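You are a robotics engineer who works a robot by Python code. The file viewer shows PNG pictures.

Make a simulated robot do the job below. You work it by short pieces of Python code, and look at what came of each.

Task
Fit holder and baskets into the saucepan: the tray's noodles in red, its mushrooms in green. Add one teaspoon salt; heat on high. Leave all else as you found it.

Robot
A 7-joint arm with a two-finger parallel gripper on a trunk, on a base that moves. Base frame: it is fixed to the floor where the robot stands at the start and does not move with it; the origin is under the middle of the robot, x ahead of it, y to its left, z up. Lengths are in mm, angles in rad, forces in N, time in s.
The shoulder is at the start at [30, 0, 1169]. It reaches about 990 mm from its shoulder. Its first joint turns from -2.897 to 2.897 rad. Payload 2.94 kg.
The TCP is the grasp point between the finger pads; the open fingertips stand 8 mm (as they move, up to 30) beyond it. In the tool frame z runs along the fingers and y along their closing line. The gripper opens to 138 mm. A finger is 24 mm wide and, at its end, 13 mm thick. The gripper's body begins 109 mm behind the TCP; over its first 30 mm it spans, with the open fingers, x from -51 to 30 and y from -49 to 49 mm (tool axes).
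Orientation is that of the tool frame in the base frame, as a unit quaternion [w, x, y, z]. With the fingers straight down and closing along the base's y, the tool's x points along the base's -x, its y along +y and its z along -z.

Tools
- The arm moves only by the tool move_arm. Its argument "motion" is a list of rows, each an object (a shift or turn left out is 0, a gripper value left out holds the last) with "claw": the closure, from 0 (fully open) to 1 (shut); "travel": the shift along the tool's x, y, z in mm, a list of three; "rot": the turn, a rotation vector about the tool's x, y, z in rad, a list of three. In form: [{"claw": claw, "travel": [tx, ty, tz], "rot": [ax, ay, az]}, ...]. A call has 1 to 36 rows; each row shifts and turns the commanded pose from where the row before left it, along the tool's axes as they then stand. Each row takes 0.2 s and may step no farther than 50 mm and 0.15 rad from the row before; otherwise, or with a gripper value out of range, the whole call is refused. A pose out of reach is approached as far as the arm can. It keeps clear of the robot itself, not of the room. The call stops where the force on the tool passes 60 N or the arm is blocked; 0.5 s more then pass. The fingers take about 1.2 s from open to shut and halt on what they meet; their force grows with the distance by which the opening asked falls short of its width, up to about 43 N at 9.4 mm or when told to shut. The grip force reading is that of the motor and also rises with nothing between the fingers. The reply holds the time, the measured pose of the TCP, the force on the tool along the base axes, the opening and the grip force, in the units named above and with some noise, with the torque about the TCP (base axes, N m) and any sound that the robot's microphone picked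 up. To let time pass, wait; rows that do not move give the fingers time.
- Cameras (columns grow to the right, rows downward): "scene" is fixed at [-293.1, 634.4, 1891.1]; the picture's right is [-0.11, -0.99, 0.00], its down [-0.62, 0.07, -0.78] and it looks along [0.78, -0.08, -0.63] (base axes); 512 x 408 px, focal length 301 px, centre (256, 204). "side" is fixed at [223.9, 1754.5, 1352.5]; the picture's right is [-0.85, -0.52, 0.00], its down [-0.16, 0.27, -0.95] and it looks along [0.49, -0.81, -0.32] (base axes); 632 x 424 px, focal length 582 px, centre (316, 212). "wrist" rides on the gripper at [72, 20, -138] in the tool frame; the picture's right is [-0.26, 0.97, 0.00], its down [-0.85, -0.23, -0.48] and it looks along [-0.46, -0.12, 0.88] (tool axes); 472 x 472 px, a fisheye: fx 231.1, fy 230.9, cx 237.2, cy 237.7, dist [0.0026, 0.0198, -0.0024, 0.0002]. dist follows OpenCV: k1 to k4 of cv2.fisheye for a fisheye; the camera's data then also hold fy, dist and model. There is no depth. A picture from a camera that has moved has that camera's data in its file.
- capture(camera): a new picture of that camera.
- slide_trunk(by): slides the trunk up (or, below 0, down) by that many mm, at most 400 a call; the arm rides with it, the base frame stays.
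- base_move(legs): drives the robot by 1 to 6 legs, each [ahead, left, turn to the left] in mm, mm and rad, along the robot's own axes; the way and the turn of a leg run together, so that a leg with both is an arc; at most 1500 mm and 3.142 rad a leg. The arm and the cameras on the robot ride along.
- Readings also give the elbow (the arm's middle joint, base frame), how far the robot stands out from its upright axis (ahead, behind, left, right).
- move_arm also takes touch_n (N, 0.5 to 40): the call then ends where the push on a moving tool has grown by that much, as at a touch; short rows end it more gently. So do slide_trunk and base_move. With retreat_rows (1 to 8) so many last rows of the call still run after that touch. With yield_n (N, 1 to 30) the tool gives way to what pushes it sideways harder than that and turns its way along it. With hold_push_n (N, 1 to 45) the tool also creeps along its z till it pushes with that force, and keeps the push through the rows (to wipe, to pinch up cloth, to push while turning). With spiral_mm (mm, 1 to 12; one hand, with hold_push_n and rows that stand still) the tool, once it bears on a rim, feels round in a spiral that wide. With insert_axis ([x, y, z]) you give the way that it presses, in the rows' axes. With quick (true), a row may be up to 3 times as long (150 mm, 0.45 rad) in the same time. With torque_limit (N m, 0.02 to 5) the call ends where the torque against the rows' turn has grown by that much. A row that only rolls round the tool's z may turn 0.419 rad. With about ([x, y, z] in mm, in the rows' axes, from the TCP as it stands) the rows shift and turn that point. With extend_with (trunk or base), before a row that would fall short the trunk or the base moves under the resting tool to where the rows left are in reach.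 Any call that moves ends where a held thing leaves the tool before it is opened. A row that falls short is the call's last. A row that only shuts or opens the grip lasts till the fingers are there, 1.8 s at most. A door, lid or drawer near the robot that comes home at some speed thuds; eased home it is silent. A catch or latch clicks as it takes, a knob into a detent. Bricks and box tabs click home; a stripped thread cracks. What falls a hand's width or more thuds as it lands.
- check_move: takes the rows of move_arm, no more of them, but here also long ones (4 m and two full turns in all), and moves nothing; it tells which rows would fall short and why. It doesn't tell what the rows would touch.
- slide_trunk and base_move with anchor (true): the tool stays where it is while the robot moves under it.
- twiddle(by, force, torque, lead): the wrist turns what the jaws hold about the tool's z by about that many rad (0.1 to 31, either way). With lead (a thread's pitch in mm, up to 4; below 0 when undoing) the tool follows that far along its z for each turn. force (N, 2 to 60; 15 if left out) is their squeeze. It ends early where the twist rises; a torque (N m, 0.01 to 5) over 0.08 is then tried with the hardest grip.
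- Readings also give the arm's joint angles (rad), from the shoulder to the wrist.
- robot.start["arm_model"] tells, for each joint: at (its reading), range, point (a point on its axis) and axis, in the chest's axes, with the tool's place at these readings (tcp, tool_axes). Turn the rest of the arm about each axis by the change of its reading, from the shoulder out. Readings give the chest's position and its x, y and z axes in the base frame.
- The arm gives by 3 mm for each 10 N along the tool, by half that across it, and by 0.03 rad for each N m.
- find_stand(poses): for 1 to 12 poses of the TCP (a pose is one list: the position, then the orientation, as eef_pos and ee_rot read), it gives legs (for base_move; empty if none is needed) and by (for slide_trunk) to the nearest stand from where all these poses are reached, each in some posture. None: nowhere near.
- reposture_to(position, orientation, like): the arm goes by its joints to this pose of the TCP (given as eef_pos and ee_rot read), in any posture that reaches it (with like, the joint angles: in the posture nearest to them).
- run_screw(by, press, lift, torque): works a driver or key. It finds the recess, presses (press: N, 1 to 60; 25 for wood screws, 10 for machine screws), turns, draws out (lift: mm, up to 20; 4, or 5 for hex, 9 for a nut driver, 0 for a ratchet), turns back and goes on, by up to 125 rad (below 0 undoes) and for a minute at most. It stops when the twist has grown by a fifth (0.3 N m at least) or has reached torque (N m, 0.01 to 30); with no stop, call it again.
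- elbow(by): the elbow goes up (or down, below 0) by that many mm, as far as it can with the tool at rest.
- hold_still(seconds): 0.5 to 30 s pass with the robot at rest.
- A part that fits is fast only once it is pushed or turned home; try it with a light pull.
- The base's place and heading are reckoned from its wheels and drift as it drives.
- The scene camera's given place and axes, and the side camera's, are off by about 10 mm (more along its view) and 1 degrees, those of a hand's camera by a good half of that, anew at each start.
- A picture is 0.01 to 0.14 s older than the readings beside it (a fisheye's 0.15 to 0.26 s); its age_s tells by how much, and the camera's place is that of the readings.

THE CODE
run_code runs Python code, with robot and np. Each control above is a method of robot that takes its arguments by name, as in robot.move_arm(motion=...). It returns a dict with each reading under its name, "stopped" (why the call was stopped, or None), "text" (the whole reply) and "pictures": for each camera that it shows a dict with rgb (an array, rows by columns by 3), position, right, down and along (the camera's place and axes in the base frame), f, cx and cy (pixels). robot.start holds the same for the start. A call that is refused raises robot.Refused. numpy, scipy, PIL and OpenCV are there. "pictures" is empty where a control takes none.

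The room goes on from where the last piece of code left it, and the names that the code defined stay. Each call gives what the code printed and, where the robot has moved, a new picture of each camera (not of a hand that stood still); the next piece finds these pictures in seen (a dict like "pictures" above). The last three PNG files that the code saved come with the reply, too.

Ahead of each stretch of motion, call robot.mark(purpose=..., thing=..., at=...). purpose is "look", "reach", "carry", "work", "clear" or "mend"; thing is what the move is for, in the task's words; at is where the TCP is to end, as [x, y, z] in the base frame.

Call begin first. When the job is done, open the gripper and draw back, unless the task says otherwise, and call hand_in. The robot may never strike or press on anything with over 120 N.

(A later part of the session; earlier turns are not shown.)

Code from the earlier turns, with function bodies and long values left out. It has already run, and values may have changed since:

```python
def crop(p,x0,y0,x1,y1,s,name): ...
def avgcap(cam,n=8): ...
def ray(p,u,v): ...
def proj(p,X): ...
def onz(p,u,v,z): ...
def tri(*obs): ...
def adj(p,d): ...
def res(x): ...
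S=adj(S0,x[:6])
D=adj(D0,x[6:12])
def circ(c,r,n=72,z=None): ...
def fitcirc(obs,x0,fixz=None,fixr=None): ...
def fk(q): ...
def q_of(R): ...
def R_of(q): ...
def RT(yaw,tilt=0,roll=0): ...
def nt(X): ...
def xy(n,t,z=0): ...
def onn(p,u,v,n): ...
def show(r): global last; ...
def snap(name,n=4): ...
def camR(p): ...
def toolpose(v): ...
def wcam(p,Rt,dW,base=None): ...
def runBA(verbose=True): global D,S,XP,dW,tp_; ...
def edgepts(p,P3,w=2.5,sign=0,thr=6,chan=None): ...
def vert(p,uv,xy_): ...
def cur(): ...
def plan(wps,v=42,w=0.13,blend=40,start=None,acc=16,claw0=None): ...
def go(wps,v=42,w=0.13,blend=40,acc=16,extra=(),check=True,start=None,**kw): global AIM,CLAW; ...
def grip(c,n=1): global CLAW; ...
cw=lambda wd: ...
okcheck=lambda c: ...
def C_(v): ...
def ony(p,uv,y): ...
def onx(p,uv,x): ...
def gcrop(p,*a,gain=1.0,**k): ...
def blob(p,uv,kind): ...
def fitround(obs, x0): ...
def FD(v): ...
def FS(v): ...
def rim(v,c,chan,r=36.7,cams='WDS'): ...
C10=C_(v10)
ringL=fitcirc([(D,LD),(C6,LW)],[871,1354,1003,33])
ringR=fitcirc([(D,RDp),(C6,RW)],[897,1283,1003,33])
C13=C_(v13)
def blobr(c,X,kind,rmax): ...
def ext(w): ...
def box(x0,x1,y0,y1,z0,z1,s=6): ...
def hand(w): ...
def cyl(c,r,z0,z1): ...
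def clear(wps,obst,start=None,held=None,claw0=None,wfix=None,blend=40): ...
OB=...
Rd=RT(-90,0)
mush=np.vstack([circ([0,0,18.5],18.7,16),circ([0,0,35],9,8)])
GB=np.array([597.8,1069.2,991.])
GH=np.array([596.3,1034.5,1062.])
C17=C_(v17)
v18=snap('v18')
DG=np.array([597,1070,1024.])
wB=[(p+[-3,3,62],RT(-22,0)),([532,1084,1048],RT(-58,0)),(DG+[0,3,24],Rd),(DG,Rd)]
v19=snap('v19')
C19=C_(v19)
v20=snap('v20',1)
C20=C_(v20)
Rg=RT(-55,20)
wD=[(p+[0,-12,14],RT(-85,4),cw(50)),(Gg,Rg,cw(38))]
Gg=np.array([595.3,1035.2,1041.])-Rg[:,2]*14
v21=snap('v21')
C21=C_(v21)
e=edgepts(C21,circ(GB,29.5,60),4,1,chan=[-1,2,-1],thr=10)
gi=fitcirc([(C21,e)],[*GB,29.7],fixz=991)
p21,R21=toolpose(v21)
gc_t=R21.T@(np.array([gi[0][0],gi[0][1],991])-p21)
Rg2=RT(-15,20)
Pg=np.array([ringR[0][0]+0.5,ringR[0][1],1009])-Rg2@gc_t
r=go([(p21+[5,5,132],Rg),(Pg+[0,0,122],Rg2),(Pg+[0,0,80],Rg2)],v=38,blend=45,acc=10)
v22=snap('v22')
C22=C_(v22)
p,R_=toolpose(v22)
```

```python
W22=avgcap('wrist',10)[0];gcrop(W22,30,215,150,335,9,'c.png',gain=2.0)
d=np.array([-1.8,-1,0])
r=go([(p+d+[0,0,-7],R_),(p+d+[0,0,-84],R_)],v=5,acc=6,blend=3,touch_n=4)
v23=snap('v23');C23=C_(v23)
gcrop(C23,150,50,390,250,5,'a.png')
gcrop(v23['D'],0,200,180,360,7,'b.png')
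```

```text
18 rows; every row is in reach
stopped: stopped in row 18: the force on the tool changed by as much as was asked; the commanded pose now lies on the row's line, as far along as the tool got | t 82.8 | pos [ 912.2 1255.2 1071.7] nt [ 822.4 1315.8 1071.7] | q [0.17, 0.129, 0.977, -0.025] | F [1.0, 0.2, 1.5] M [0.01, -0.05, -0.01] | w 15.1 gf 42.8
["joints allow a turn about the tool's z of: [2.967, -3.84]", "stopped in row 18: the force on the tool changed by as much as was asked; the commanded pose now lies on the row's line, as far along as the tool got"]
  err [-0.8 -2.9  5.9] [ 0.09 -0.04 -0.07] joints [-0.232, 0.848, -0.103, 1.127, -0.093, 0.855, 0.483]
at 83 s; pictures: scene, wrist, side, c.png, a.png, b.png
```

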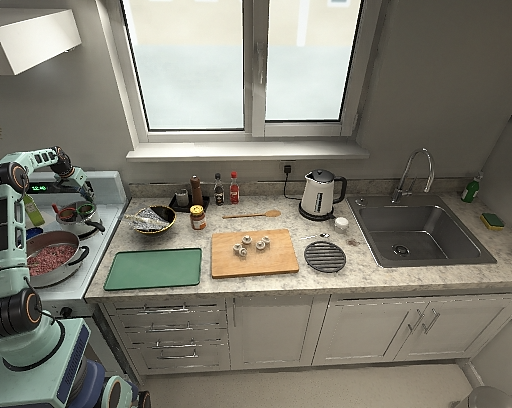

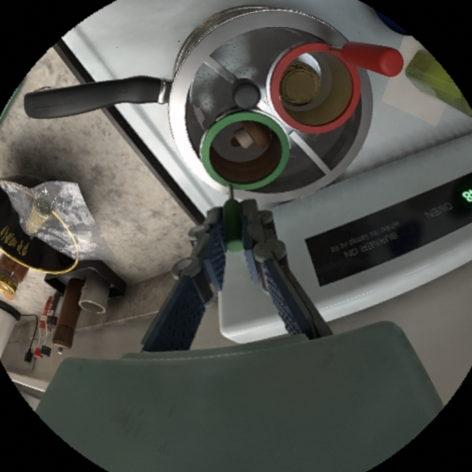

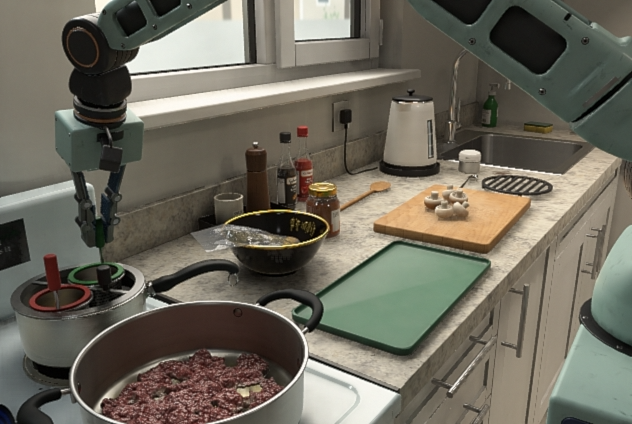

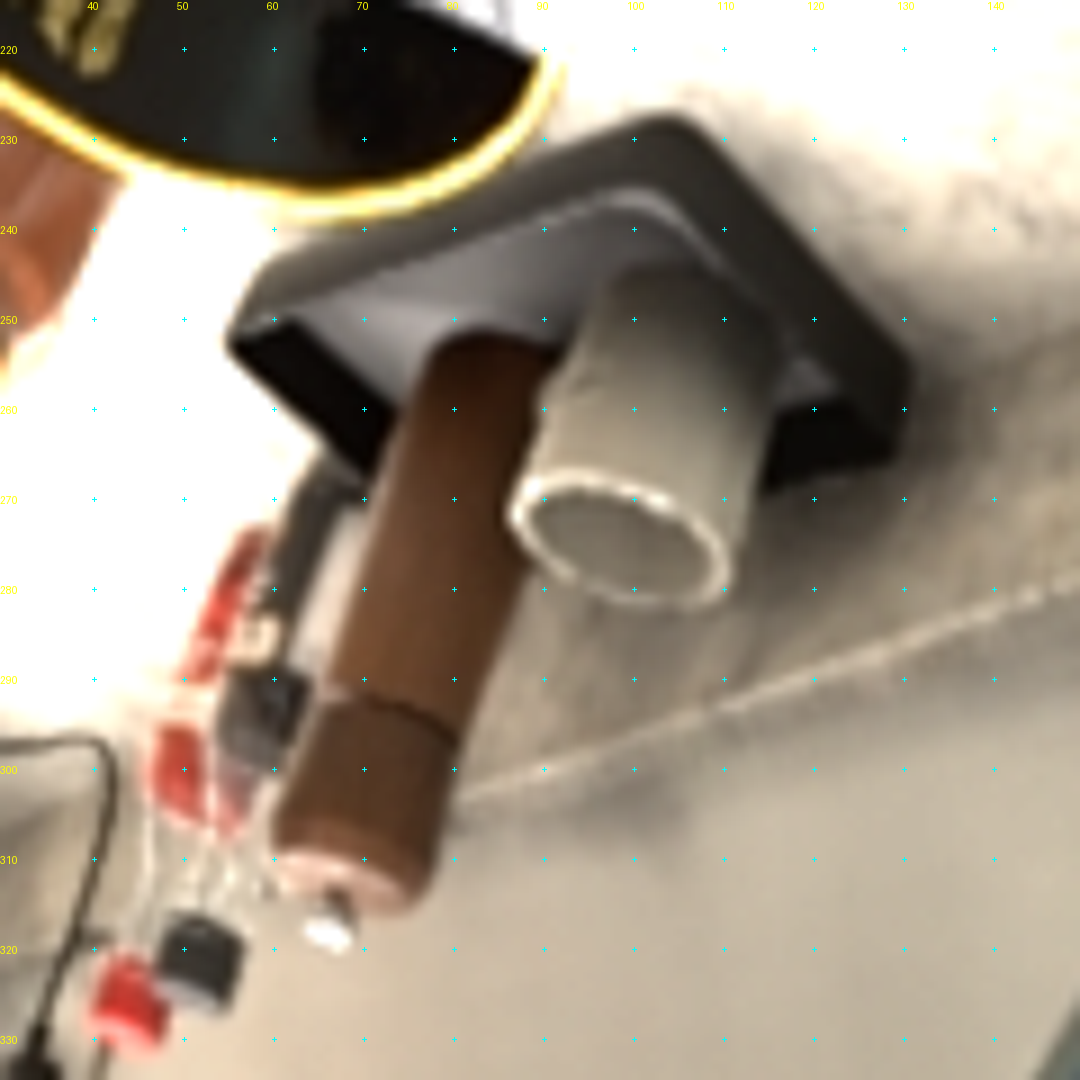

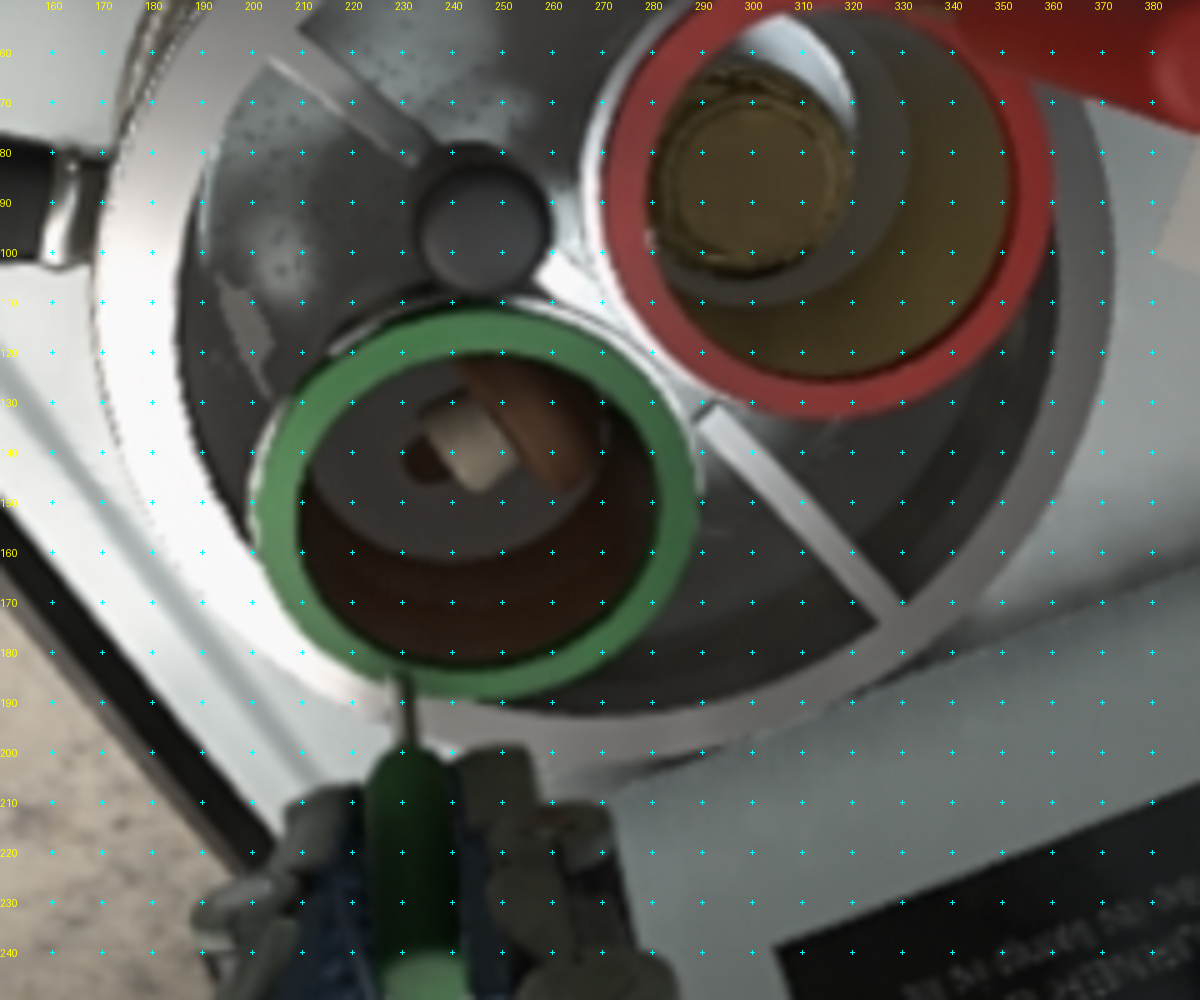

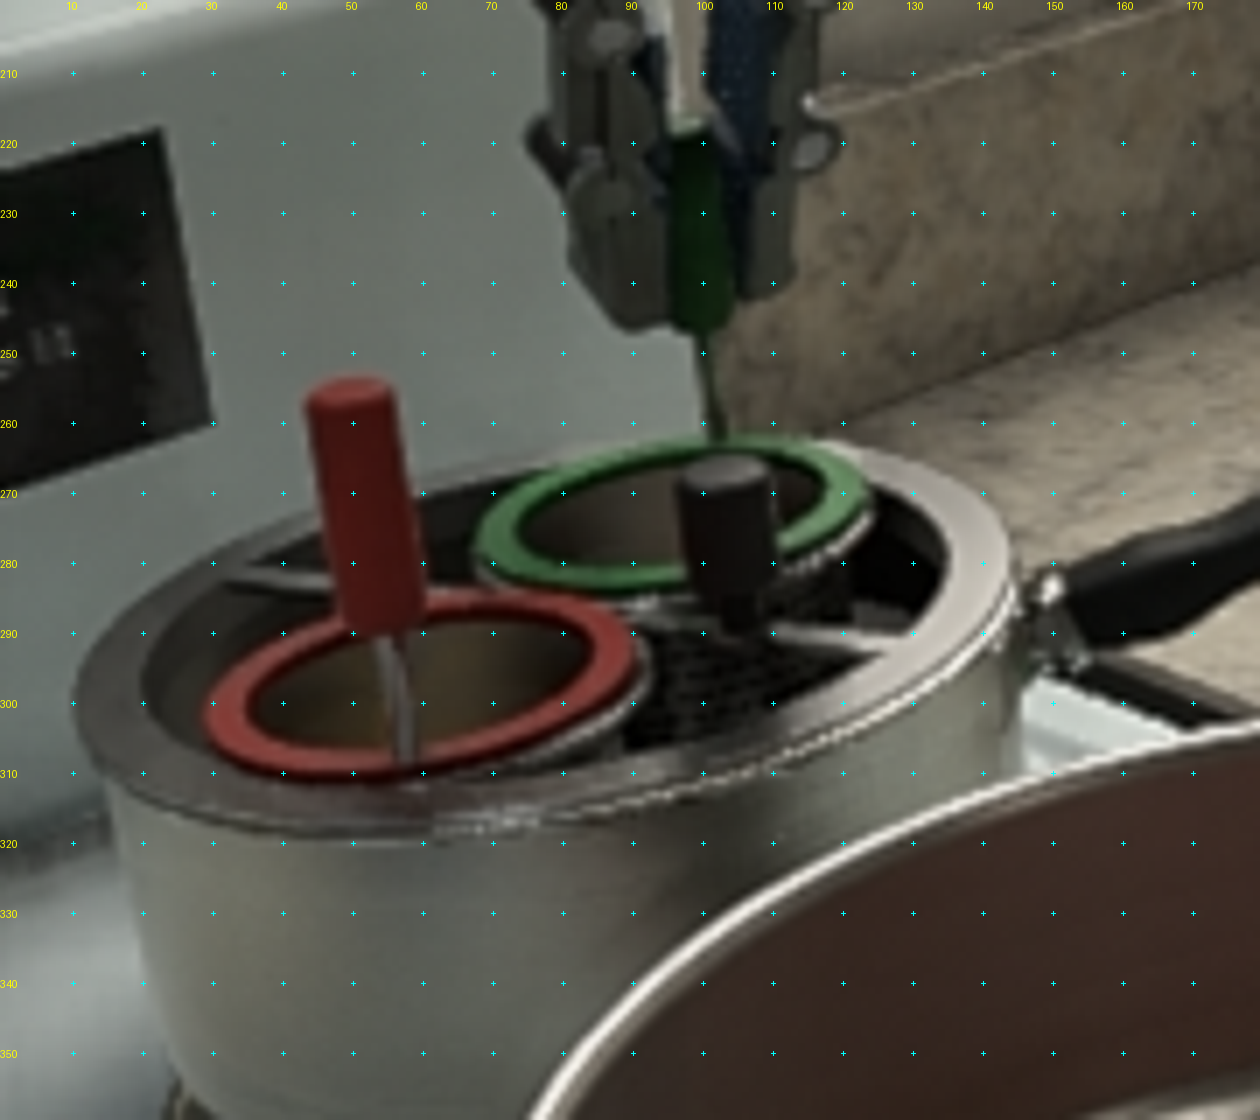

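```python
print('salt',tri((C22,98.3,274.5),(C13,82.3,311.7),(D,228.2,196.3),(S,181.2,191.7)))
print('mill',tri((C22,66,317.8),(C13,50.8,343.7),(D,255,143.5),(S,194,176.5)))
print('jar',XP['jarlid'],'sill',XP['sillL'],XP['sillR'],nt(XP['sillL']),nt(XP['sillR']))
print('edge',[nt(onz(S,*uv,913)) for uv in ((84,297),(238,291),(483,282))])
print('chest',onz(S,391,346,1029),onz(S,385,357,1000),'knee',tri((C17,125,196),(C_(v18),178,52)),tri((C17,96,115),(C_(v18),283,8)))
print('spoon',onz(S,300.3,238.2,916),onz(S,329.3,234.7,923))
SP=np.array([1015,853,988.])
for pos,Rl in (([820,790,1180],RT(-80,30)),([820,850,1180],RT(-70,30)),([830,880,1170],RT(-55,25))):
    c=wcam(np.array(pos,float),Rl,dW);d=c['position']-SP
    print(proj(c,SP),np.degrees(np.arctan2(d[2],np.hypot(*d[:2]))),np.linalg.norm(d),np.linalg.norm(pos-Rl[:,2]*272-[205,1172,1220]))
```

```text
salt (array([1017.2,  852.9,  989.2]), array([1.5, 1.4, 2.3, 0.6]))
mill (array([ 999.2,  776.8, 1092.2]), array([1.4, 2.3, 3.1, 2.2]))
jar [ 836.8  765.9 1016.6] sill [1058.6 1086.4 1183.2] [ 998.3  -95.9 1186.7] [ 980.2 1157.6 1183.2] [1002.5  -26.  1186.7]
edge [array([ 386.2, 1205.4,  913. ]), array([398.4, 627.5, 913. ]), array([ 416.9, -367.9,  913. ])]
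chest [ 121.9  164.7 1029. ] [ 105.2  182.4 1000. ] knee (array([ 261.5, 1049. ,  592.8]), array([5.6, 5.6])) (array([ 254.1, 1294.6,  578.2]), array([3.6, 3.6]))
spoon [702.6 292.  916. ] [706.4 153.  923. ]
[366.1  62.8] 53.38428325371338 347.4266146119004 670.4587647906068
[349.5 121. ] 47.867712532166216 376.03034878299906 631.7698308238688
[323.7 173.1] 45.566855892452885 391.8546551593761 624.7501431559426
at 83 s; pictures: none, as the robot has not moved
```

```python
p,R_=cur()
robot.mark(purpose='clear',thing='green basket',at=(p-R_[:,2]*75).round().tolist())
r=grip(cw(40))
v24=snap('v24',2)
robot.mark(purpose='reach',thing='teaspoon',at=[703,285,935])
p,R_=cur()
r=go([(p-R_[:,2]*85,R_,cw(42)),([820,815,1180],RT(-76,30),cw(42))],v=44,acc=13)
v25=snap('v25',8);C25=C_(v25)
q=proj(C25,SP).astype(int);print(q)
gcrop(C25,q[0]-55,max(0,q[1]-60),q[0]+55,max(0,q[1]-60)+110,10,'a.png',gain=1.8)
gcrop(v25['D'],0,200,180,360,6,'b.png')
```

```text
stopped: None | t 83.3 | pos [ 911.2 1257.3 1070.1] nt [ 821.3 1317.8 1070.1] | q [0.17, 0.129, 0.977, -0.025] | F [-0.5, -0.4, 0.3] M [0.02, 0.02, 0.02] | w 39.6 gf 0.0
['mean force: [0.09, -0.05, -0.02]', "joints allow a turn about the tool's z of: [2.967, -3.84]"]
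16 rows; every row is in reach
stopped: None | t 87.0 | pos [ 821.5  815.6 1180.3] nt [ 762.6  870.9 1180.3] | q [0.207, 0.593, 0.762, -0.16] | F [-0.2, 1.4, -0.4] M [0.0, -0.01, -0.01] | w 42.8 gf 0.1
["joints allow a turn about the tool's z of: [2.443, -4.189]"]
  err [1.8 0.9 1.2] [-0.23 -0.19  0.17] joints [0.126, 0.81, -0.492, 1.009, -0.068, 1.042, 0.927]
[358  88]
at 87 s; pictures: scene, wrist, side, a.png, b.png
```

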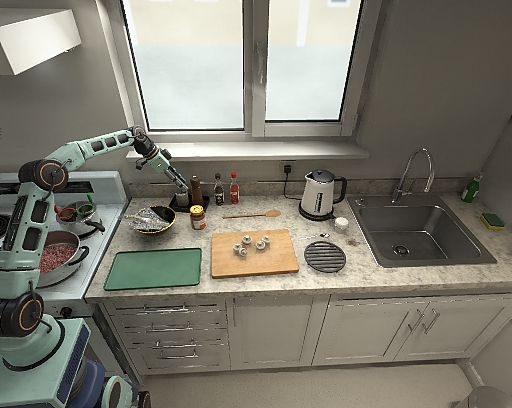

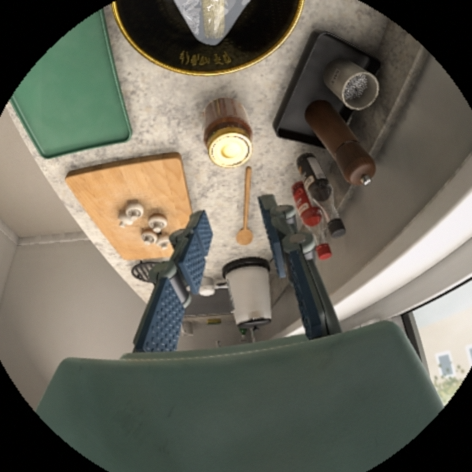

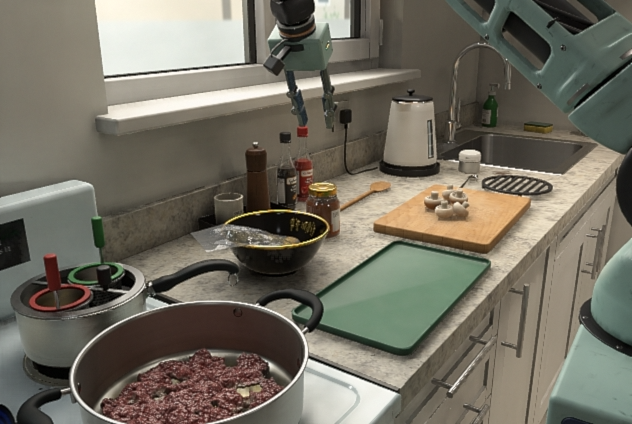

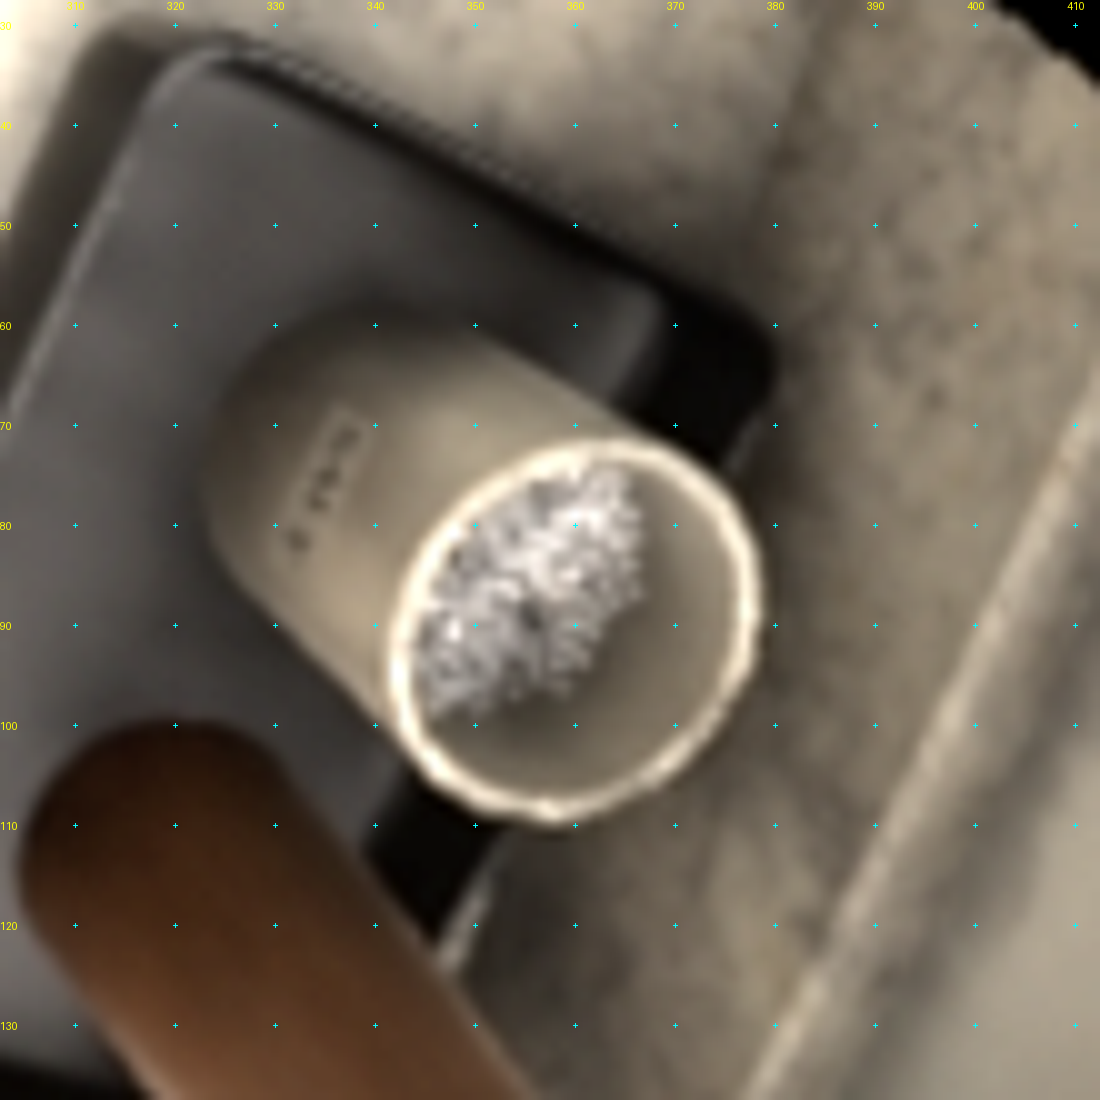

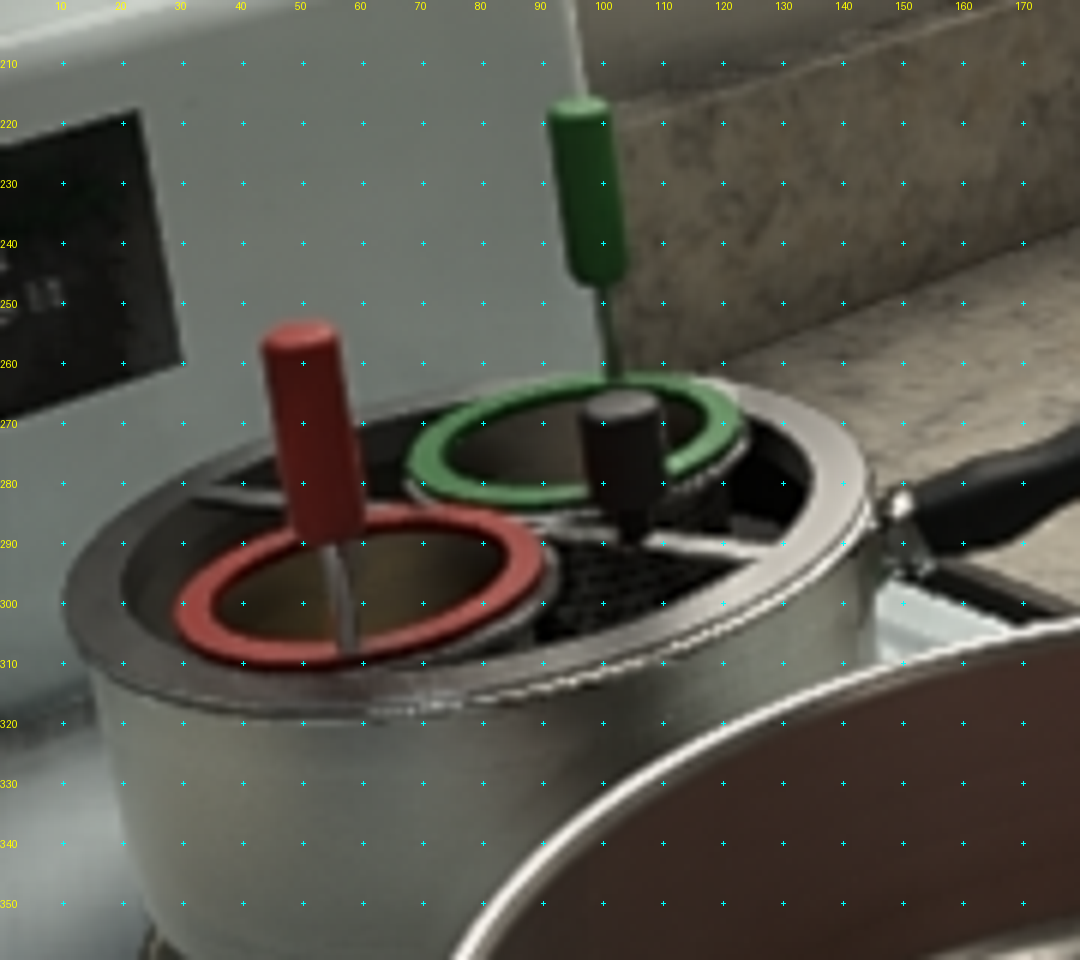

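```python
rim25=[(342.3,94),(344.5,85),(350,77.5),(358,73.2),(366,72.5),(373,76.5),(377.3,85),(376.5,94),(371.5,102),(364,107),(357,108.5),(349,106.5),(344,101)]
rim22=[(86.7,272),(88.5,268.5),(94,267.5),(102.5,270),(108,274),(110,278.5),(107,281.3),(100,281.3),(93,279),(88.5,275.5)]
rim13=[(72.7,307),(75,305.3),(80,306),(84,307.5),(90,312),(91.5,316),(87,318),(81,316),(75,311.5)]
rimD=[(214.7,197),(219,194),(229,192.9),(236,192.9),(241.8,196),(238,198.7),(229,200.2),(219,199.7)]
sp=fitcirc([(C25,rim25),(C22,rim22),(C13,rim13),(D,rimD)],[1017,853,989,29]);print(sp)
SP=sp[0][:3]
def hitcyl(p,uv,c,r,far=True):
    o,d=ray(p,*uv);a=d[:2]@d[:2];b=2*(o[:2]-c[:2])@d[:2];cc=(o[:2]-c[:2])@(o[:2]-c[:2])-r*r
    s=(-b+(1 if far else -1)*np.sqrt(max(0,b*b-4*a*cc)))/(2*a);return o+s*d
for uv in ((366.5,79),(366.5,86.5),(362,92),(359.5,96.5),(353,97.5),(348,99)): print(hitcyl(C25,uv,SP,sp[0][3]-2))
print('base',hitcyl(C25,(326,65),SP,30,False),hitcyl(C22,(104,243.5),SP,30,False))
print('mill',tri((C22,66,317.8),(C25,366.5,180),(D,255,143.5)), 'jar',tri((C25,229.5,149.5),(D,322.2,185.3)))
gcrop(C25,335,65,385,115,22,'a.png',gain=1.6,step=0)
gcrop(C25,260,10,400,200,7,'b.png',gain=1.6)
```

```text
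(array([1019.1,  848.7,  987.7,   29.1]), np.float64(0.4424133605925144))
[1043.2  861.1  960.2]
[1046.2  849.5  962.3]
[1043.9  837.8  959.1]
[1039.3  830.7  962.8]
[1032.1  824.9  957.4]
[1022.5  821.8  959.5]
base [991.7 860.9 920.7] [996.6 868.6 916.2]
mill (array([1001.2,  773.9, 1091.5]), array([1.9, 1.6, 3.3])) jar (array([ 836. ,  766.1, 1019.1]), array([1.2, 1.2]))
at 87 s; pictures: a.png, b.png
```

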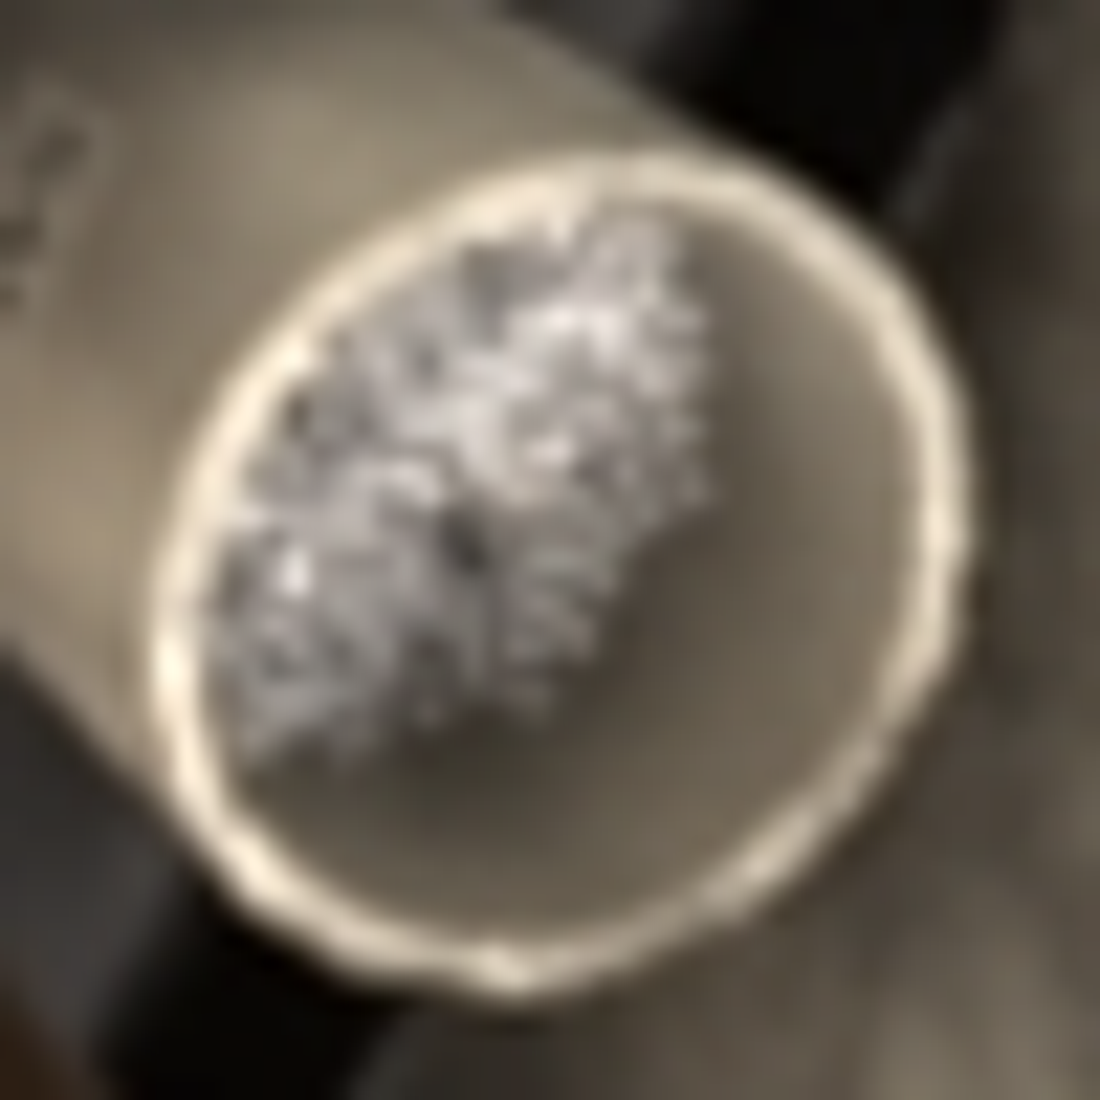

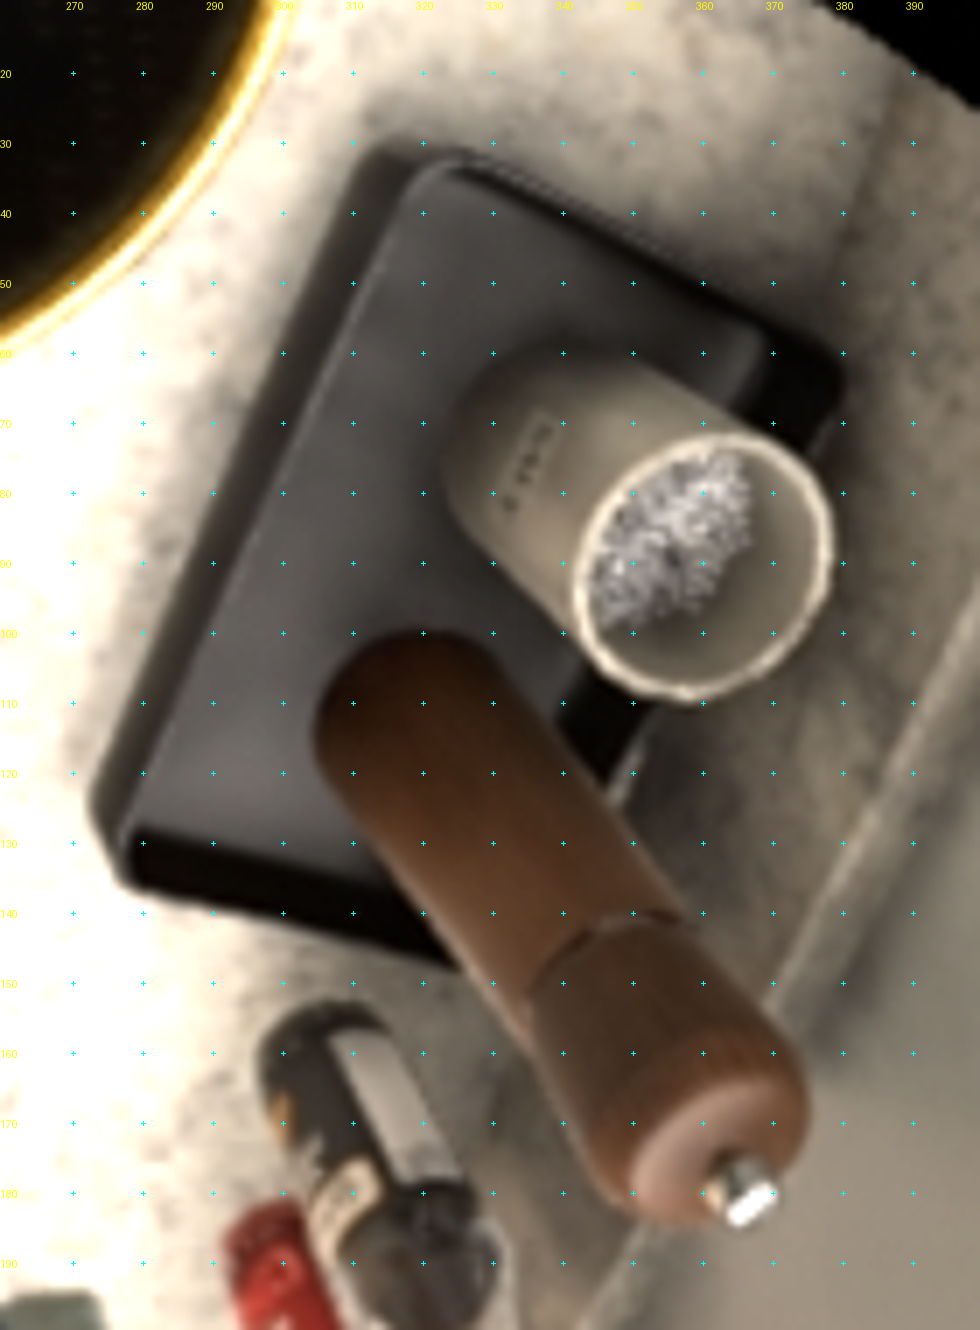

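```python
print('knee',tri((C17,52,243),(S,118,393)))
gcrop(C10,0,90,200,350,5,'a.png')
gcrop(S,205,220,350,285,9,'b.png')
gcrop(v25['S'],0,290,170,408,7,'c.png')
```

```text
knee (array([ 159. , 1024.6,  806.6]), array([18.7, 18.7]))
at 87 s; pictures: a.png, b.png, c.png
```

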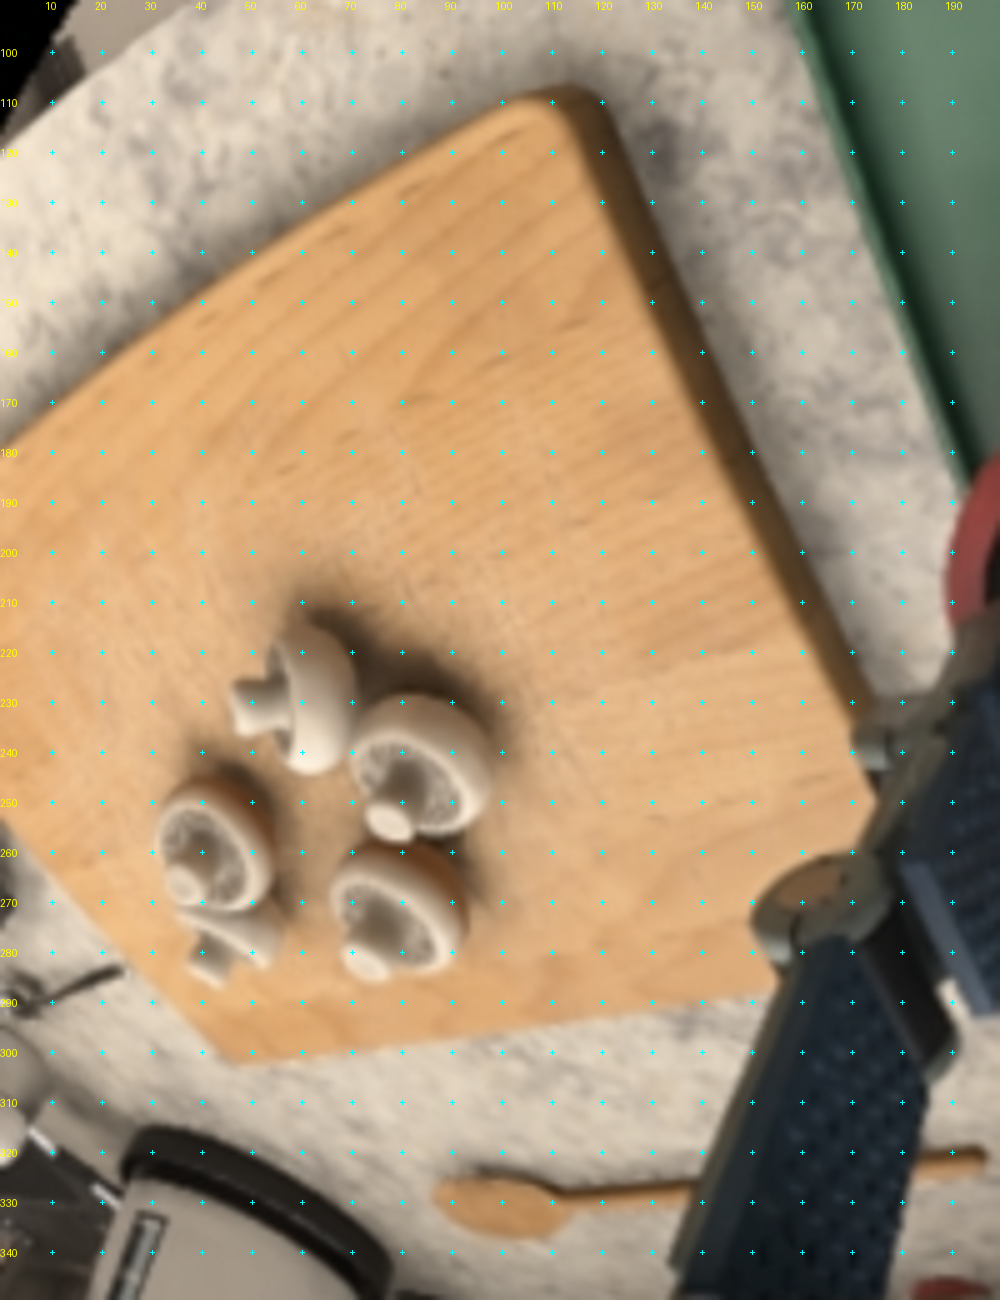

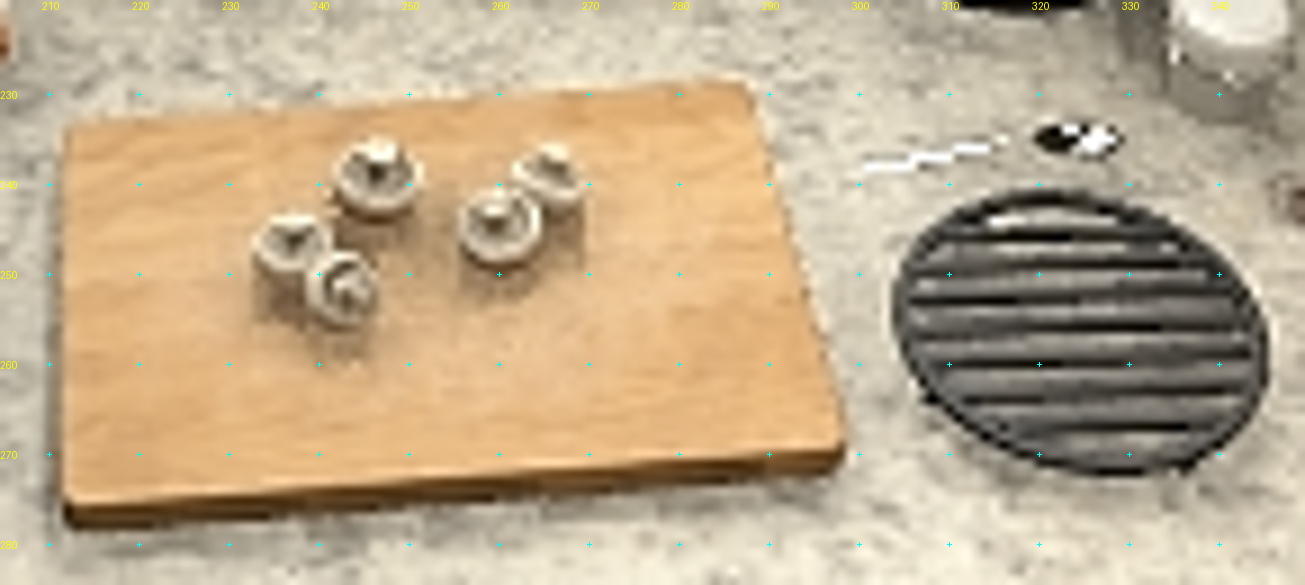

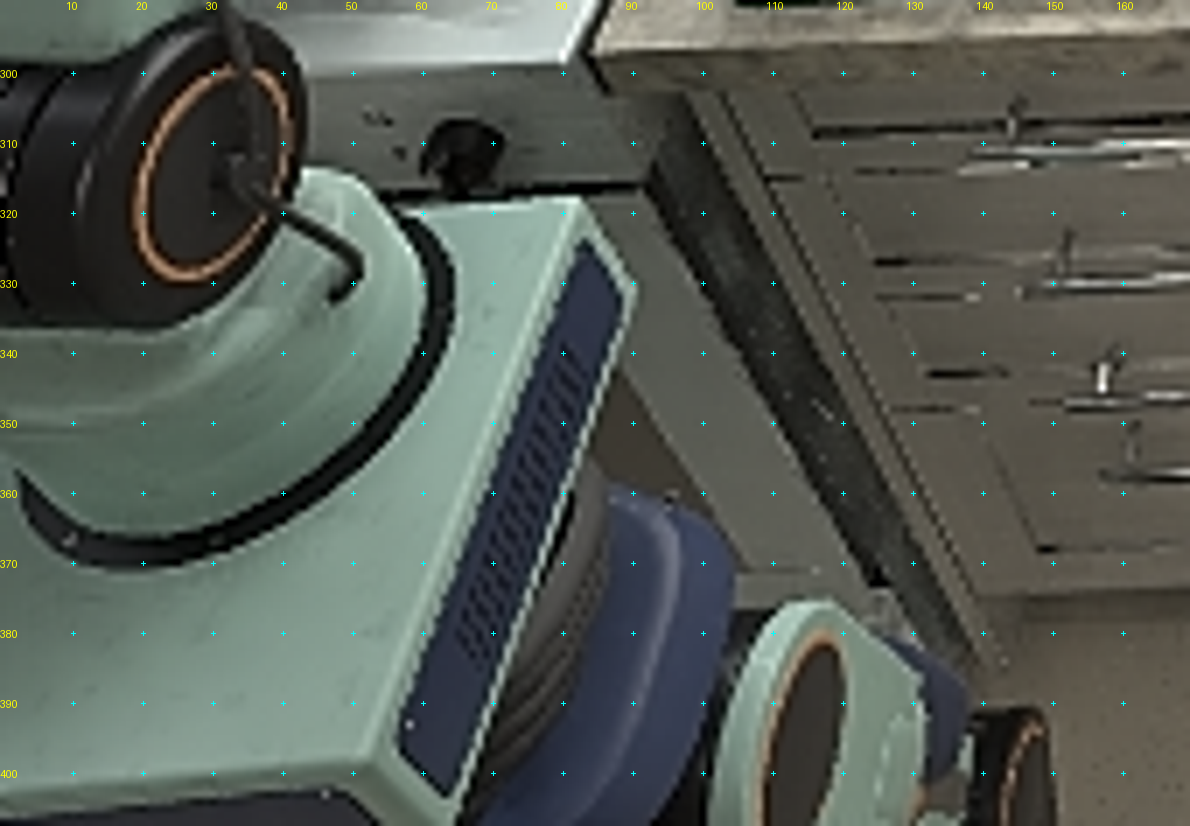

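```python
for a,b in (((41,283),(266,236.7)),((72.5,282.5),(246.7,236.3)),((36.5,267),(259.7,241.8)),((77.5,254),(237.3,244))): print('mush',tri((C10,*a),(S,*b)))
print('board',tri((C10,46,302),(S,286.7,228.3)),tri((C10,108,110),(S,211.5,275.7)),'spoon end',tri((C10,23.5,283.5),(S,300.3,238.2)))
Sold,Dold=dict(S),dict(D)
r=robot.base_move(legs=[[46,-215,0]]);show(r);print(r['text'])
v26=snap('v26');C26=C_(v26)
```

```text
mush (array([670.2, 459.7, 970.9]), array([0.3, 0.3]))
mush (array([675. , 544.5, 977.1]), array([0.5, 0.5]))
mush (array([637.2, 491.8, 974.8]), array([0.6, 0.6]))
mush (array([636.8, 588. , 971.6]), array([0.1, 0.1]))
board (array([748.8, 349.3, 939.2]), array([1., 1.])) (array([509.4, 697.4, 934.5]), array([2.2, 2.2])) spoon end (array([701.3, 292.6, 918.8]), array([1.1, 1.1]))
stopped: stopped in leg 1: the robot was blocked (the scanner: something stands in the base's way); the commanded pose is now the measured one | t 90.9 | pos [ 835.1  754.5 1181.1] nt [ 780.4  810.9 1181.1] | q [0.207, 0.593, 0.762, -0.16] | F [0.6, 1.4, 0.3] M [-0.01, 0.02, 0.0] | w 42.8 gf 0.1
clock: 90.9
eef_pos: [835.1, 754.5, 1181.1]
ee_rot: [0.207, 0.593, 0.762, -0.16]
force: [0.6, 1.4, 0.3]
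moment: [-0.01, 0.02, 0.0]
width: 42.8
grasp_force: 0.1
joint angles: [0.124, 0.81, -0.492, 1.011, -0.068, 1.042, 0.929]
elbow: [497.7, 1058.5, 1445.0]
trunk travel left (down, up): [-440.0, 14.0]
robot x, y, heading: [187.6, 1109.5, 0.0]
stands out: [689.0, 283.0, 283.0, 387.0]
chest position: [188.1, 1110.7, 1220.1]
chest axes: [[1.0, -0.0028, 0.0], [0.0028, 1.0, 0.0], [0.0, 0.0, 1.0]]
stops so far: 1
stopped in leg 1: the robot was blocked (the scanner: something stands in the base's way); the commanded pose is now the measured one
at 91 s; pictures: scene, wrist, side
```

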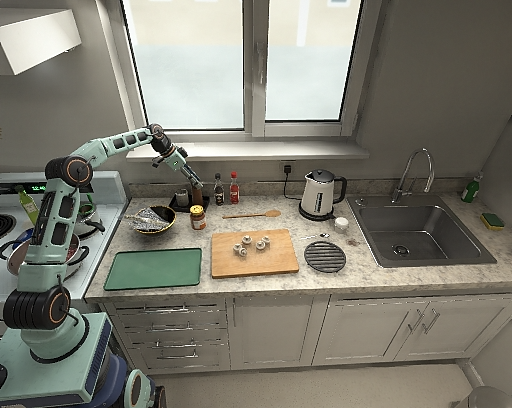

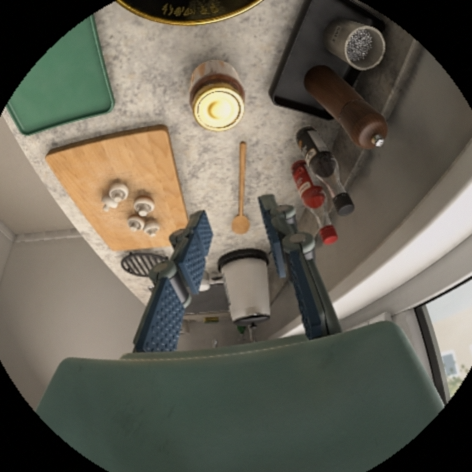

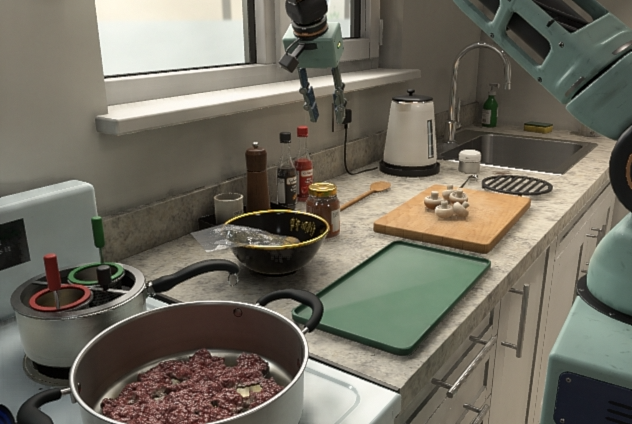

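```python
v26=snap('v26',8);C26=C_(v26)
gcrop(C26,260,0,420,170,8,'a.png',gain=1.8,pts=np.vstack([proj(C26,circ(SP,29.1,24)),proj(C26,[[1001.2,773.9,1091.5]])]))
def cyltan(p,uvs,c):
    return [vert(p,uv,c) for uv in uvs]
mc=np.array([1001.2,773.9])
print('mill v25',cyltan(C25,[(306.5,120),(320,137.5),(335,156),(330,105),(345,123.5),(358,140)],mc))
print('mill v22',cyltan(C22,[(77,255),(70,274),(66,290),(88,280),(80.5,298)],mc))
print('mill D',cyltan(D,[(246.7,205),(270,205),(246.7,172),(266,172)],mc))
print('splash foot v25',[onz(C25,*uv,913) for uv in ((384,30),(380,50),(387,15))],'v22',[onz(C22,*uv,913) for uv in ((135,253),(148,250))])
for uv in ((410,70),(395,97),(380,135)):
    print([onz(C25,*uv,z) for z in (985,1000,1015)])
for uv in ((85,301.5),(147,279.5)):
    print([onz(C22,*uv,z) for z in (985,1000,1015)])
```

```text
mill v25 [(np.float64(920.1), 28.2), (np.float64(978.5), 25.7), (np.float64(1029.3), 21.4), (np.float64(924.9), 22.3), (np.float64(985.1), 20.8), (np.float64(1028.7), 20.5)]
mill v22 [(np.float64(923.2), 27.2), (np.float64(982.6), 26.0), (np.float64(1026.9), 21.8), (np.float64(978.6), 23.6), (np.float64(1032.4), 18.9)]
mill D [(np.float64(950.7), 26.6), (np.float64(948.7), 25.5), (np.float64(1026.9), 23.4), (np.float64(1025.5), 18.9)]
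splash foot v25 [array([1082.9,  940.9,  913. ]), array([1087. ,  905.6,  913. ]), array([1080.5,  966.6,  913. ])] v22 [array([1068.7,  906.4,  913. ]), array([1079.,  944.,  913.])]
[array([1095.2,  900.1,  985. ]), array([1080.1,  902.6, 1000. ]), array([1065. ,  905.1, 1015. ])]
[array([1087.8,  850.8,  985. ]), array([1073.1,  855.9, 1000. ]), array([1058.5,  861. , 1015. ])]
[array([1092.2,  776.5,  985. ]), array([1077.3,  785.6, 1000. ]), array([1062.4,  794.6, 1015. ])]
[array([1082.9,  662. ,  985. ]), array([1068. ,  697.6, 1000. ]), array([1053.1,  733.2, 1015. ])]
[array([1097.1,  938.7,  985. ]), array([1081.4,  959.1, 1000. ]), array([1065.7,  979.5, 1015. ])]
at 91 s; pictures: a.png
```

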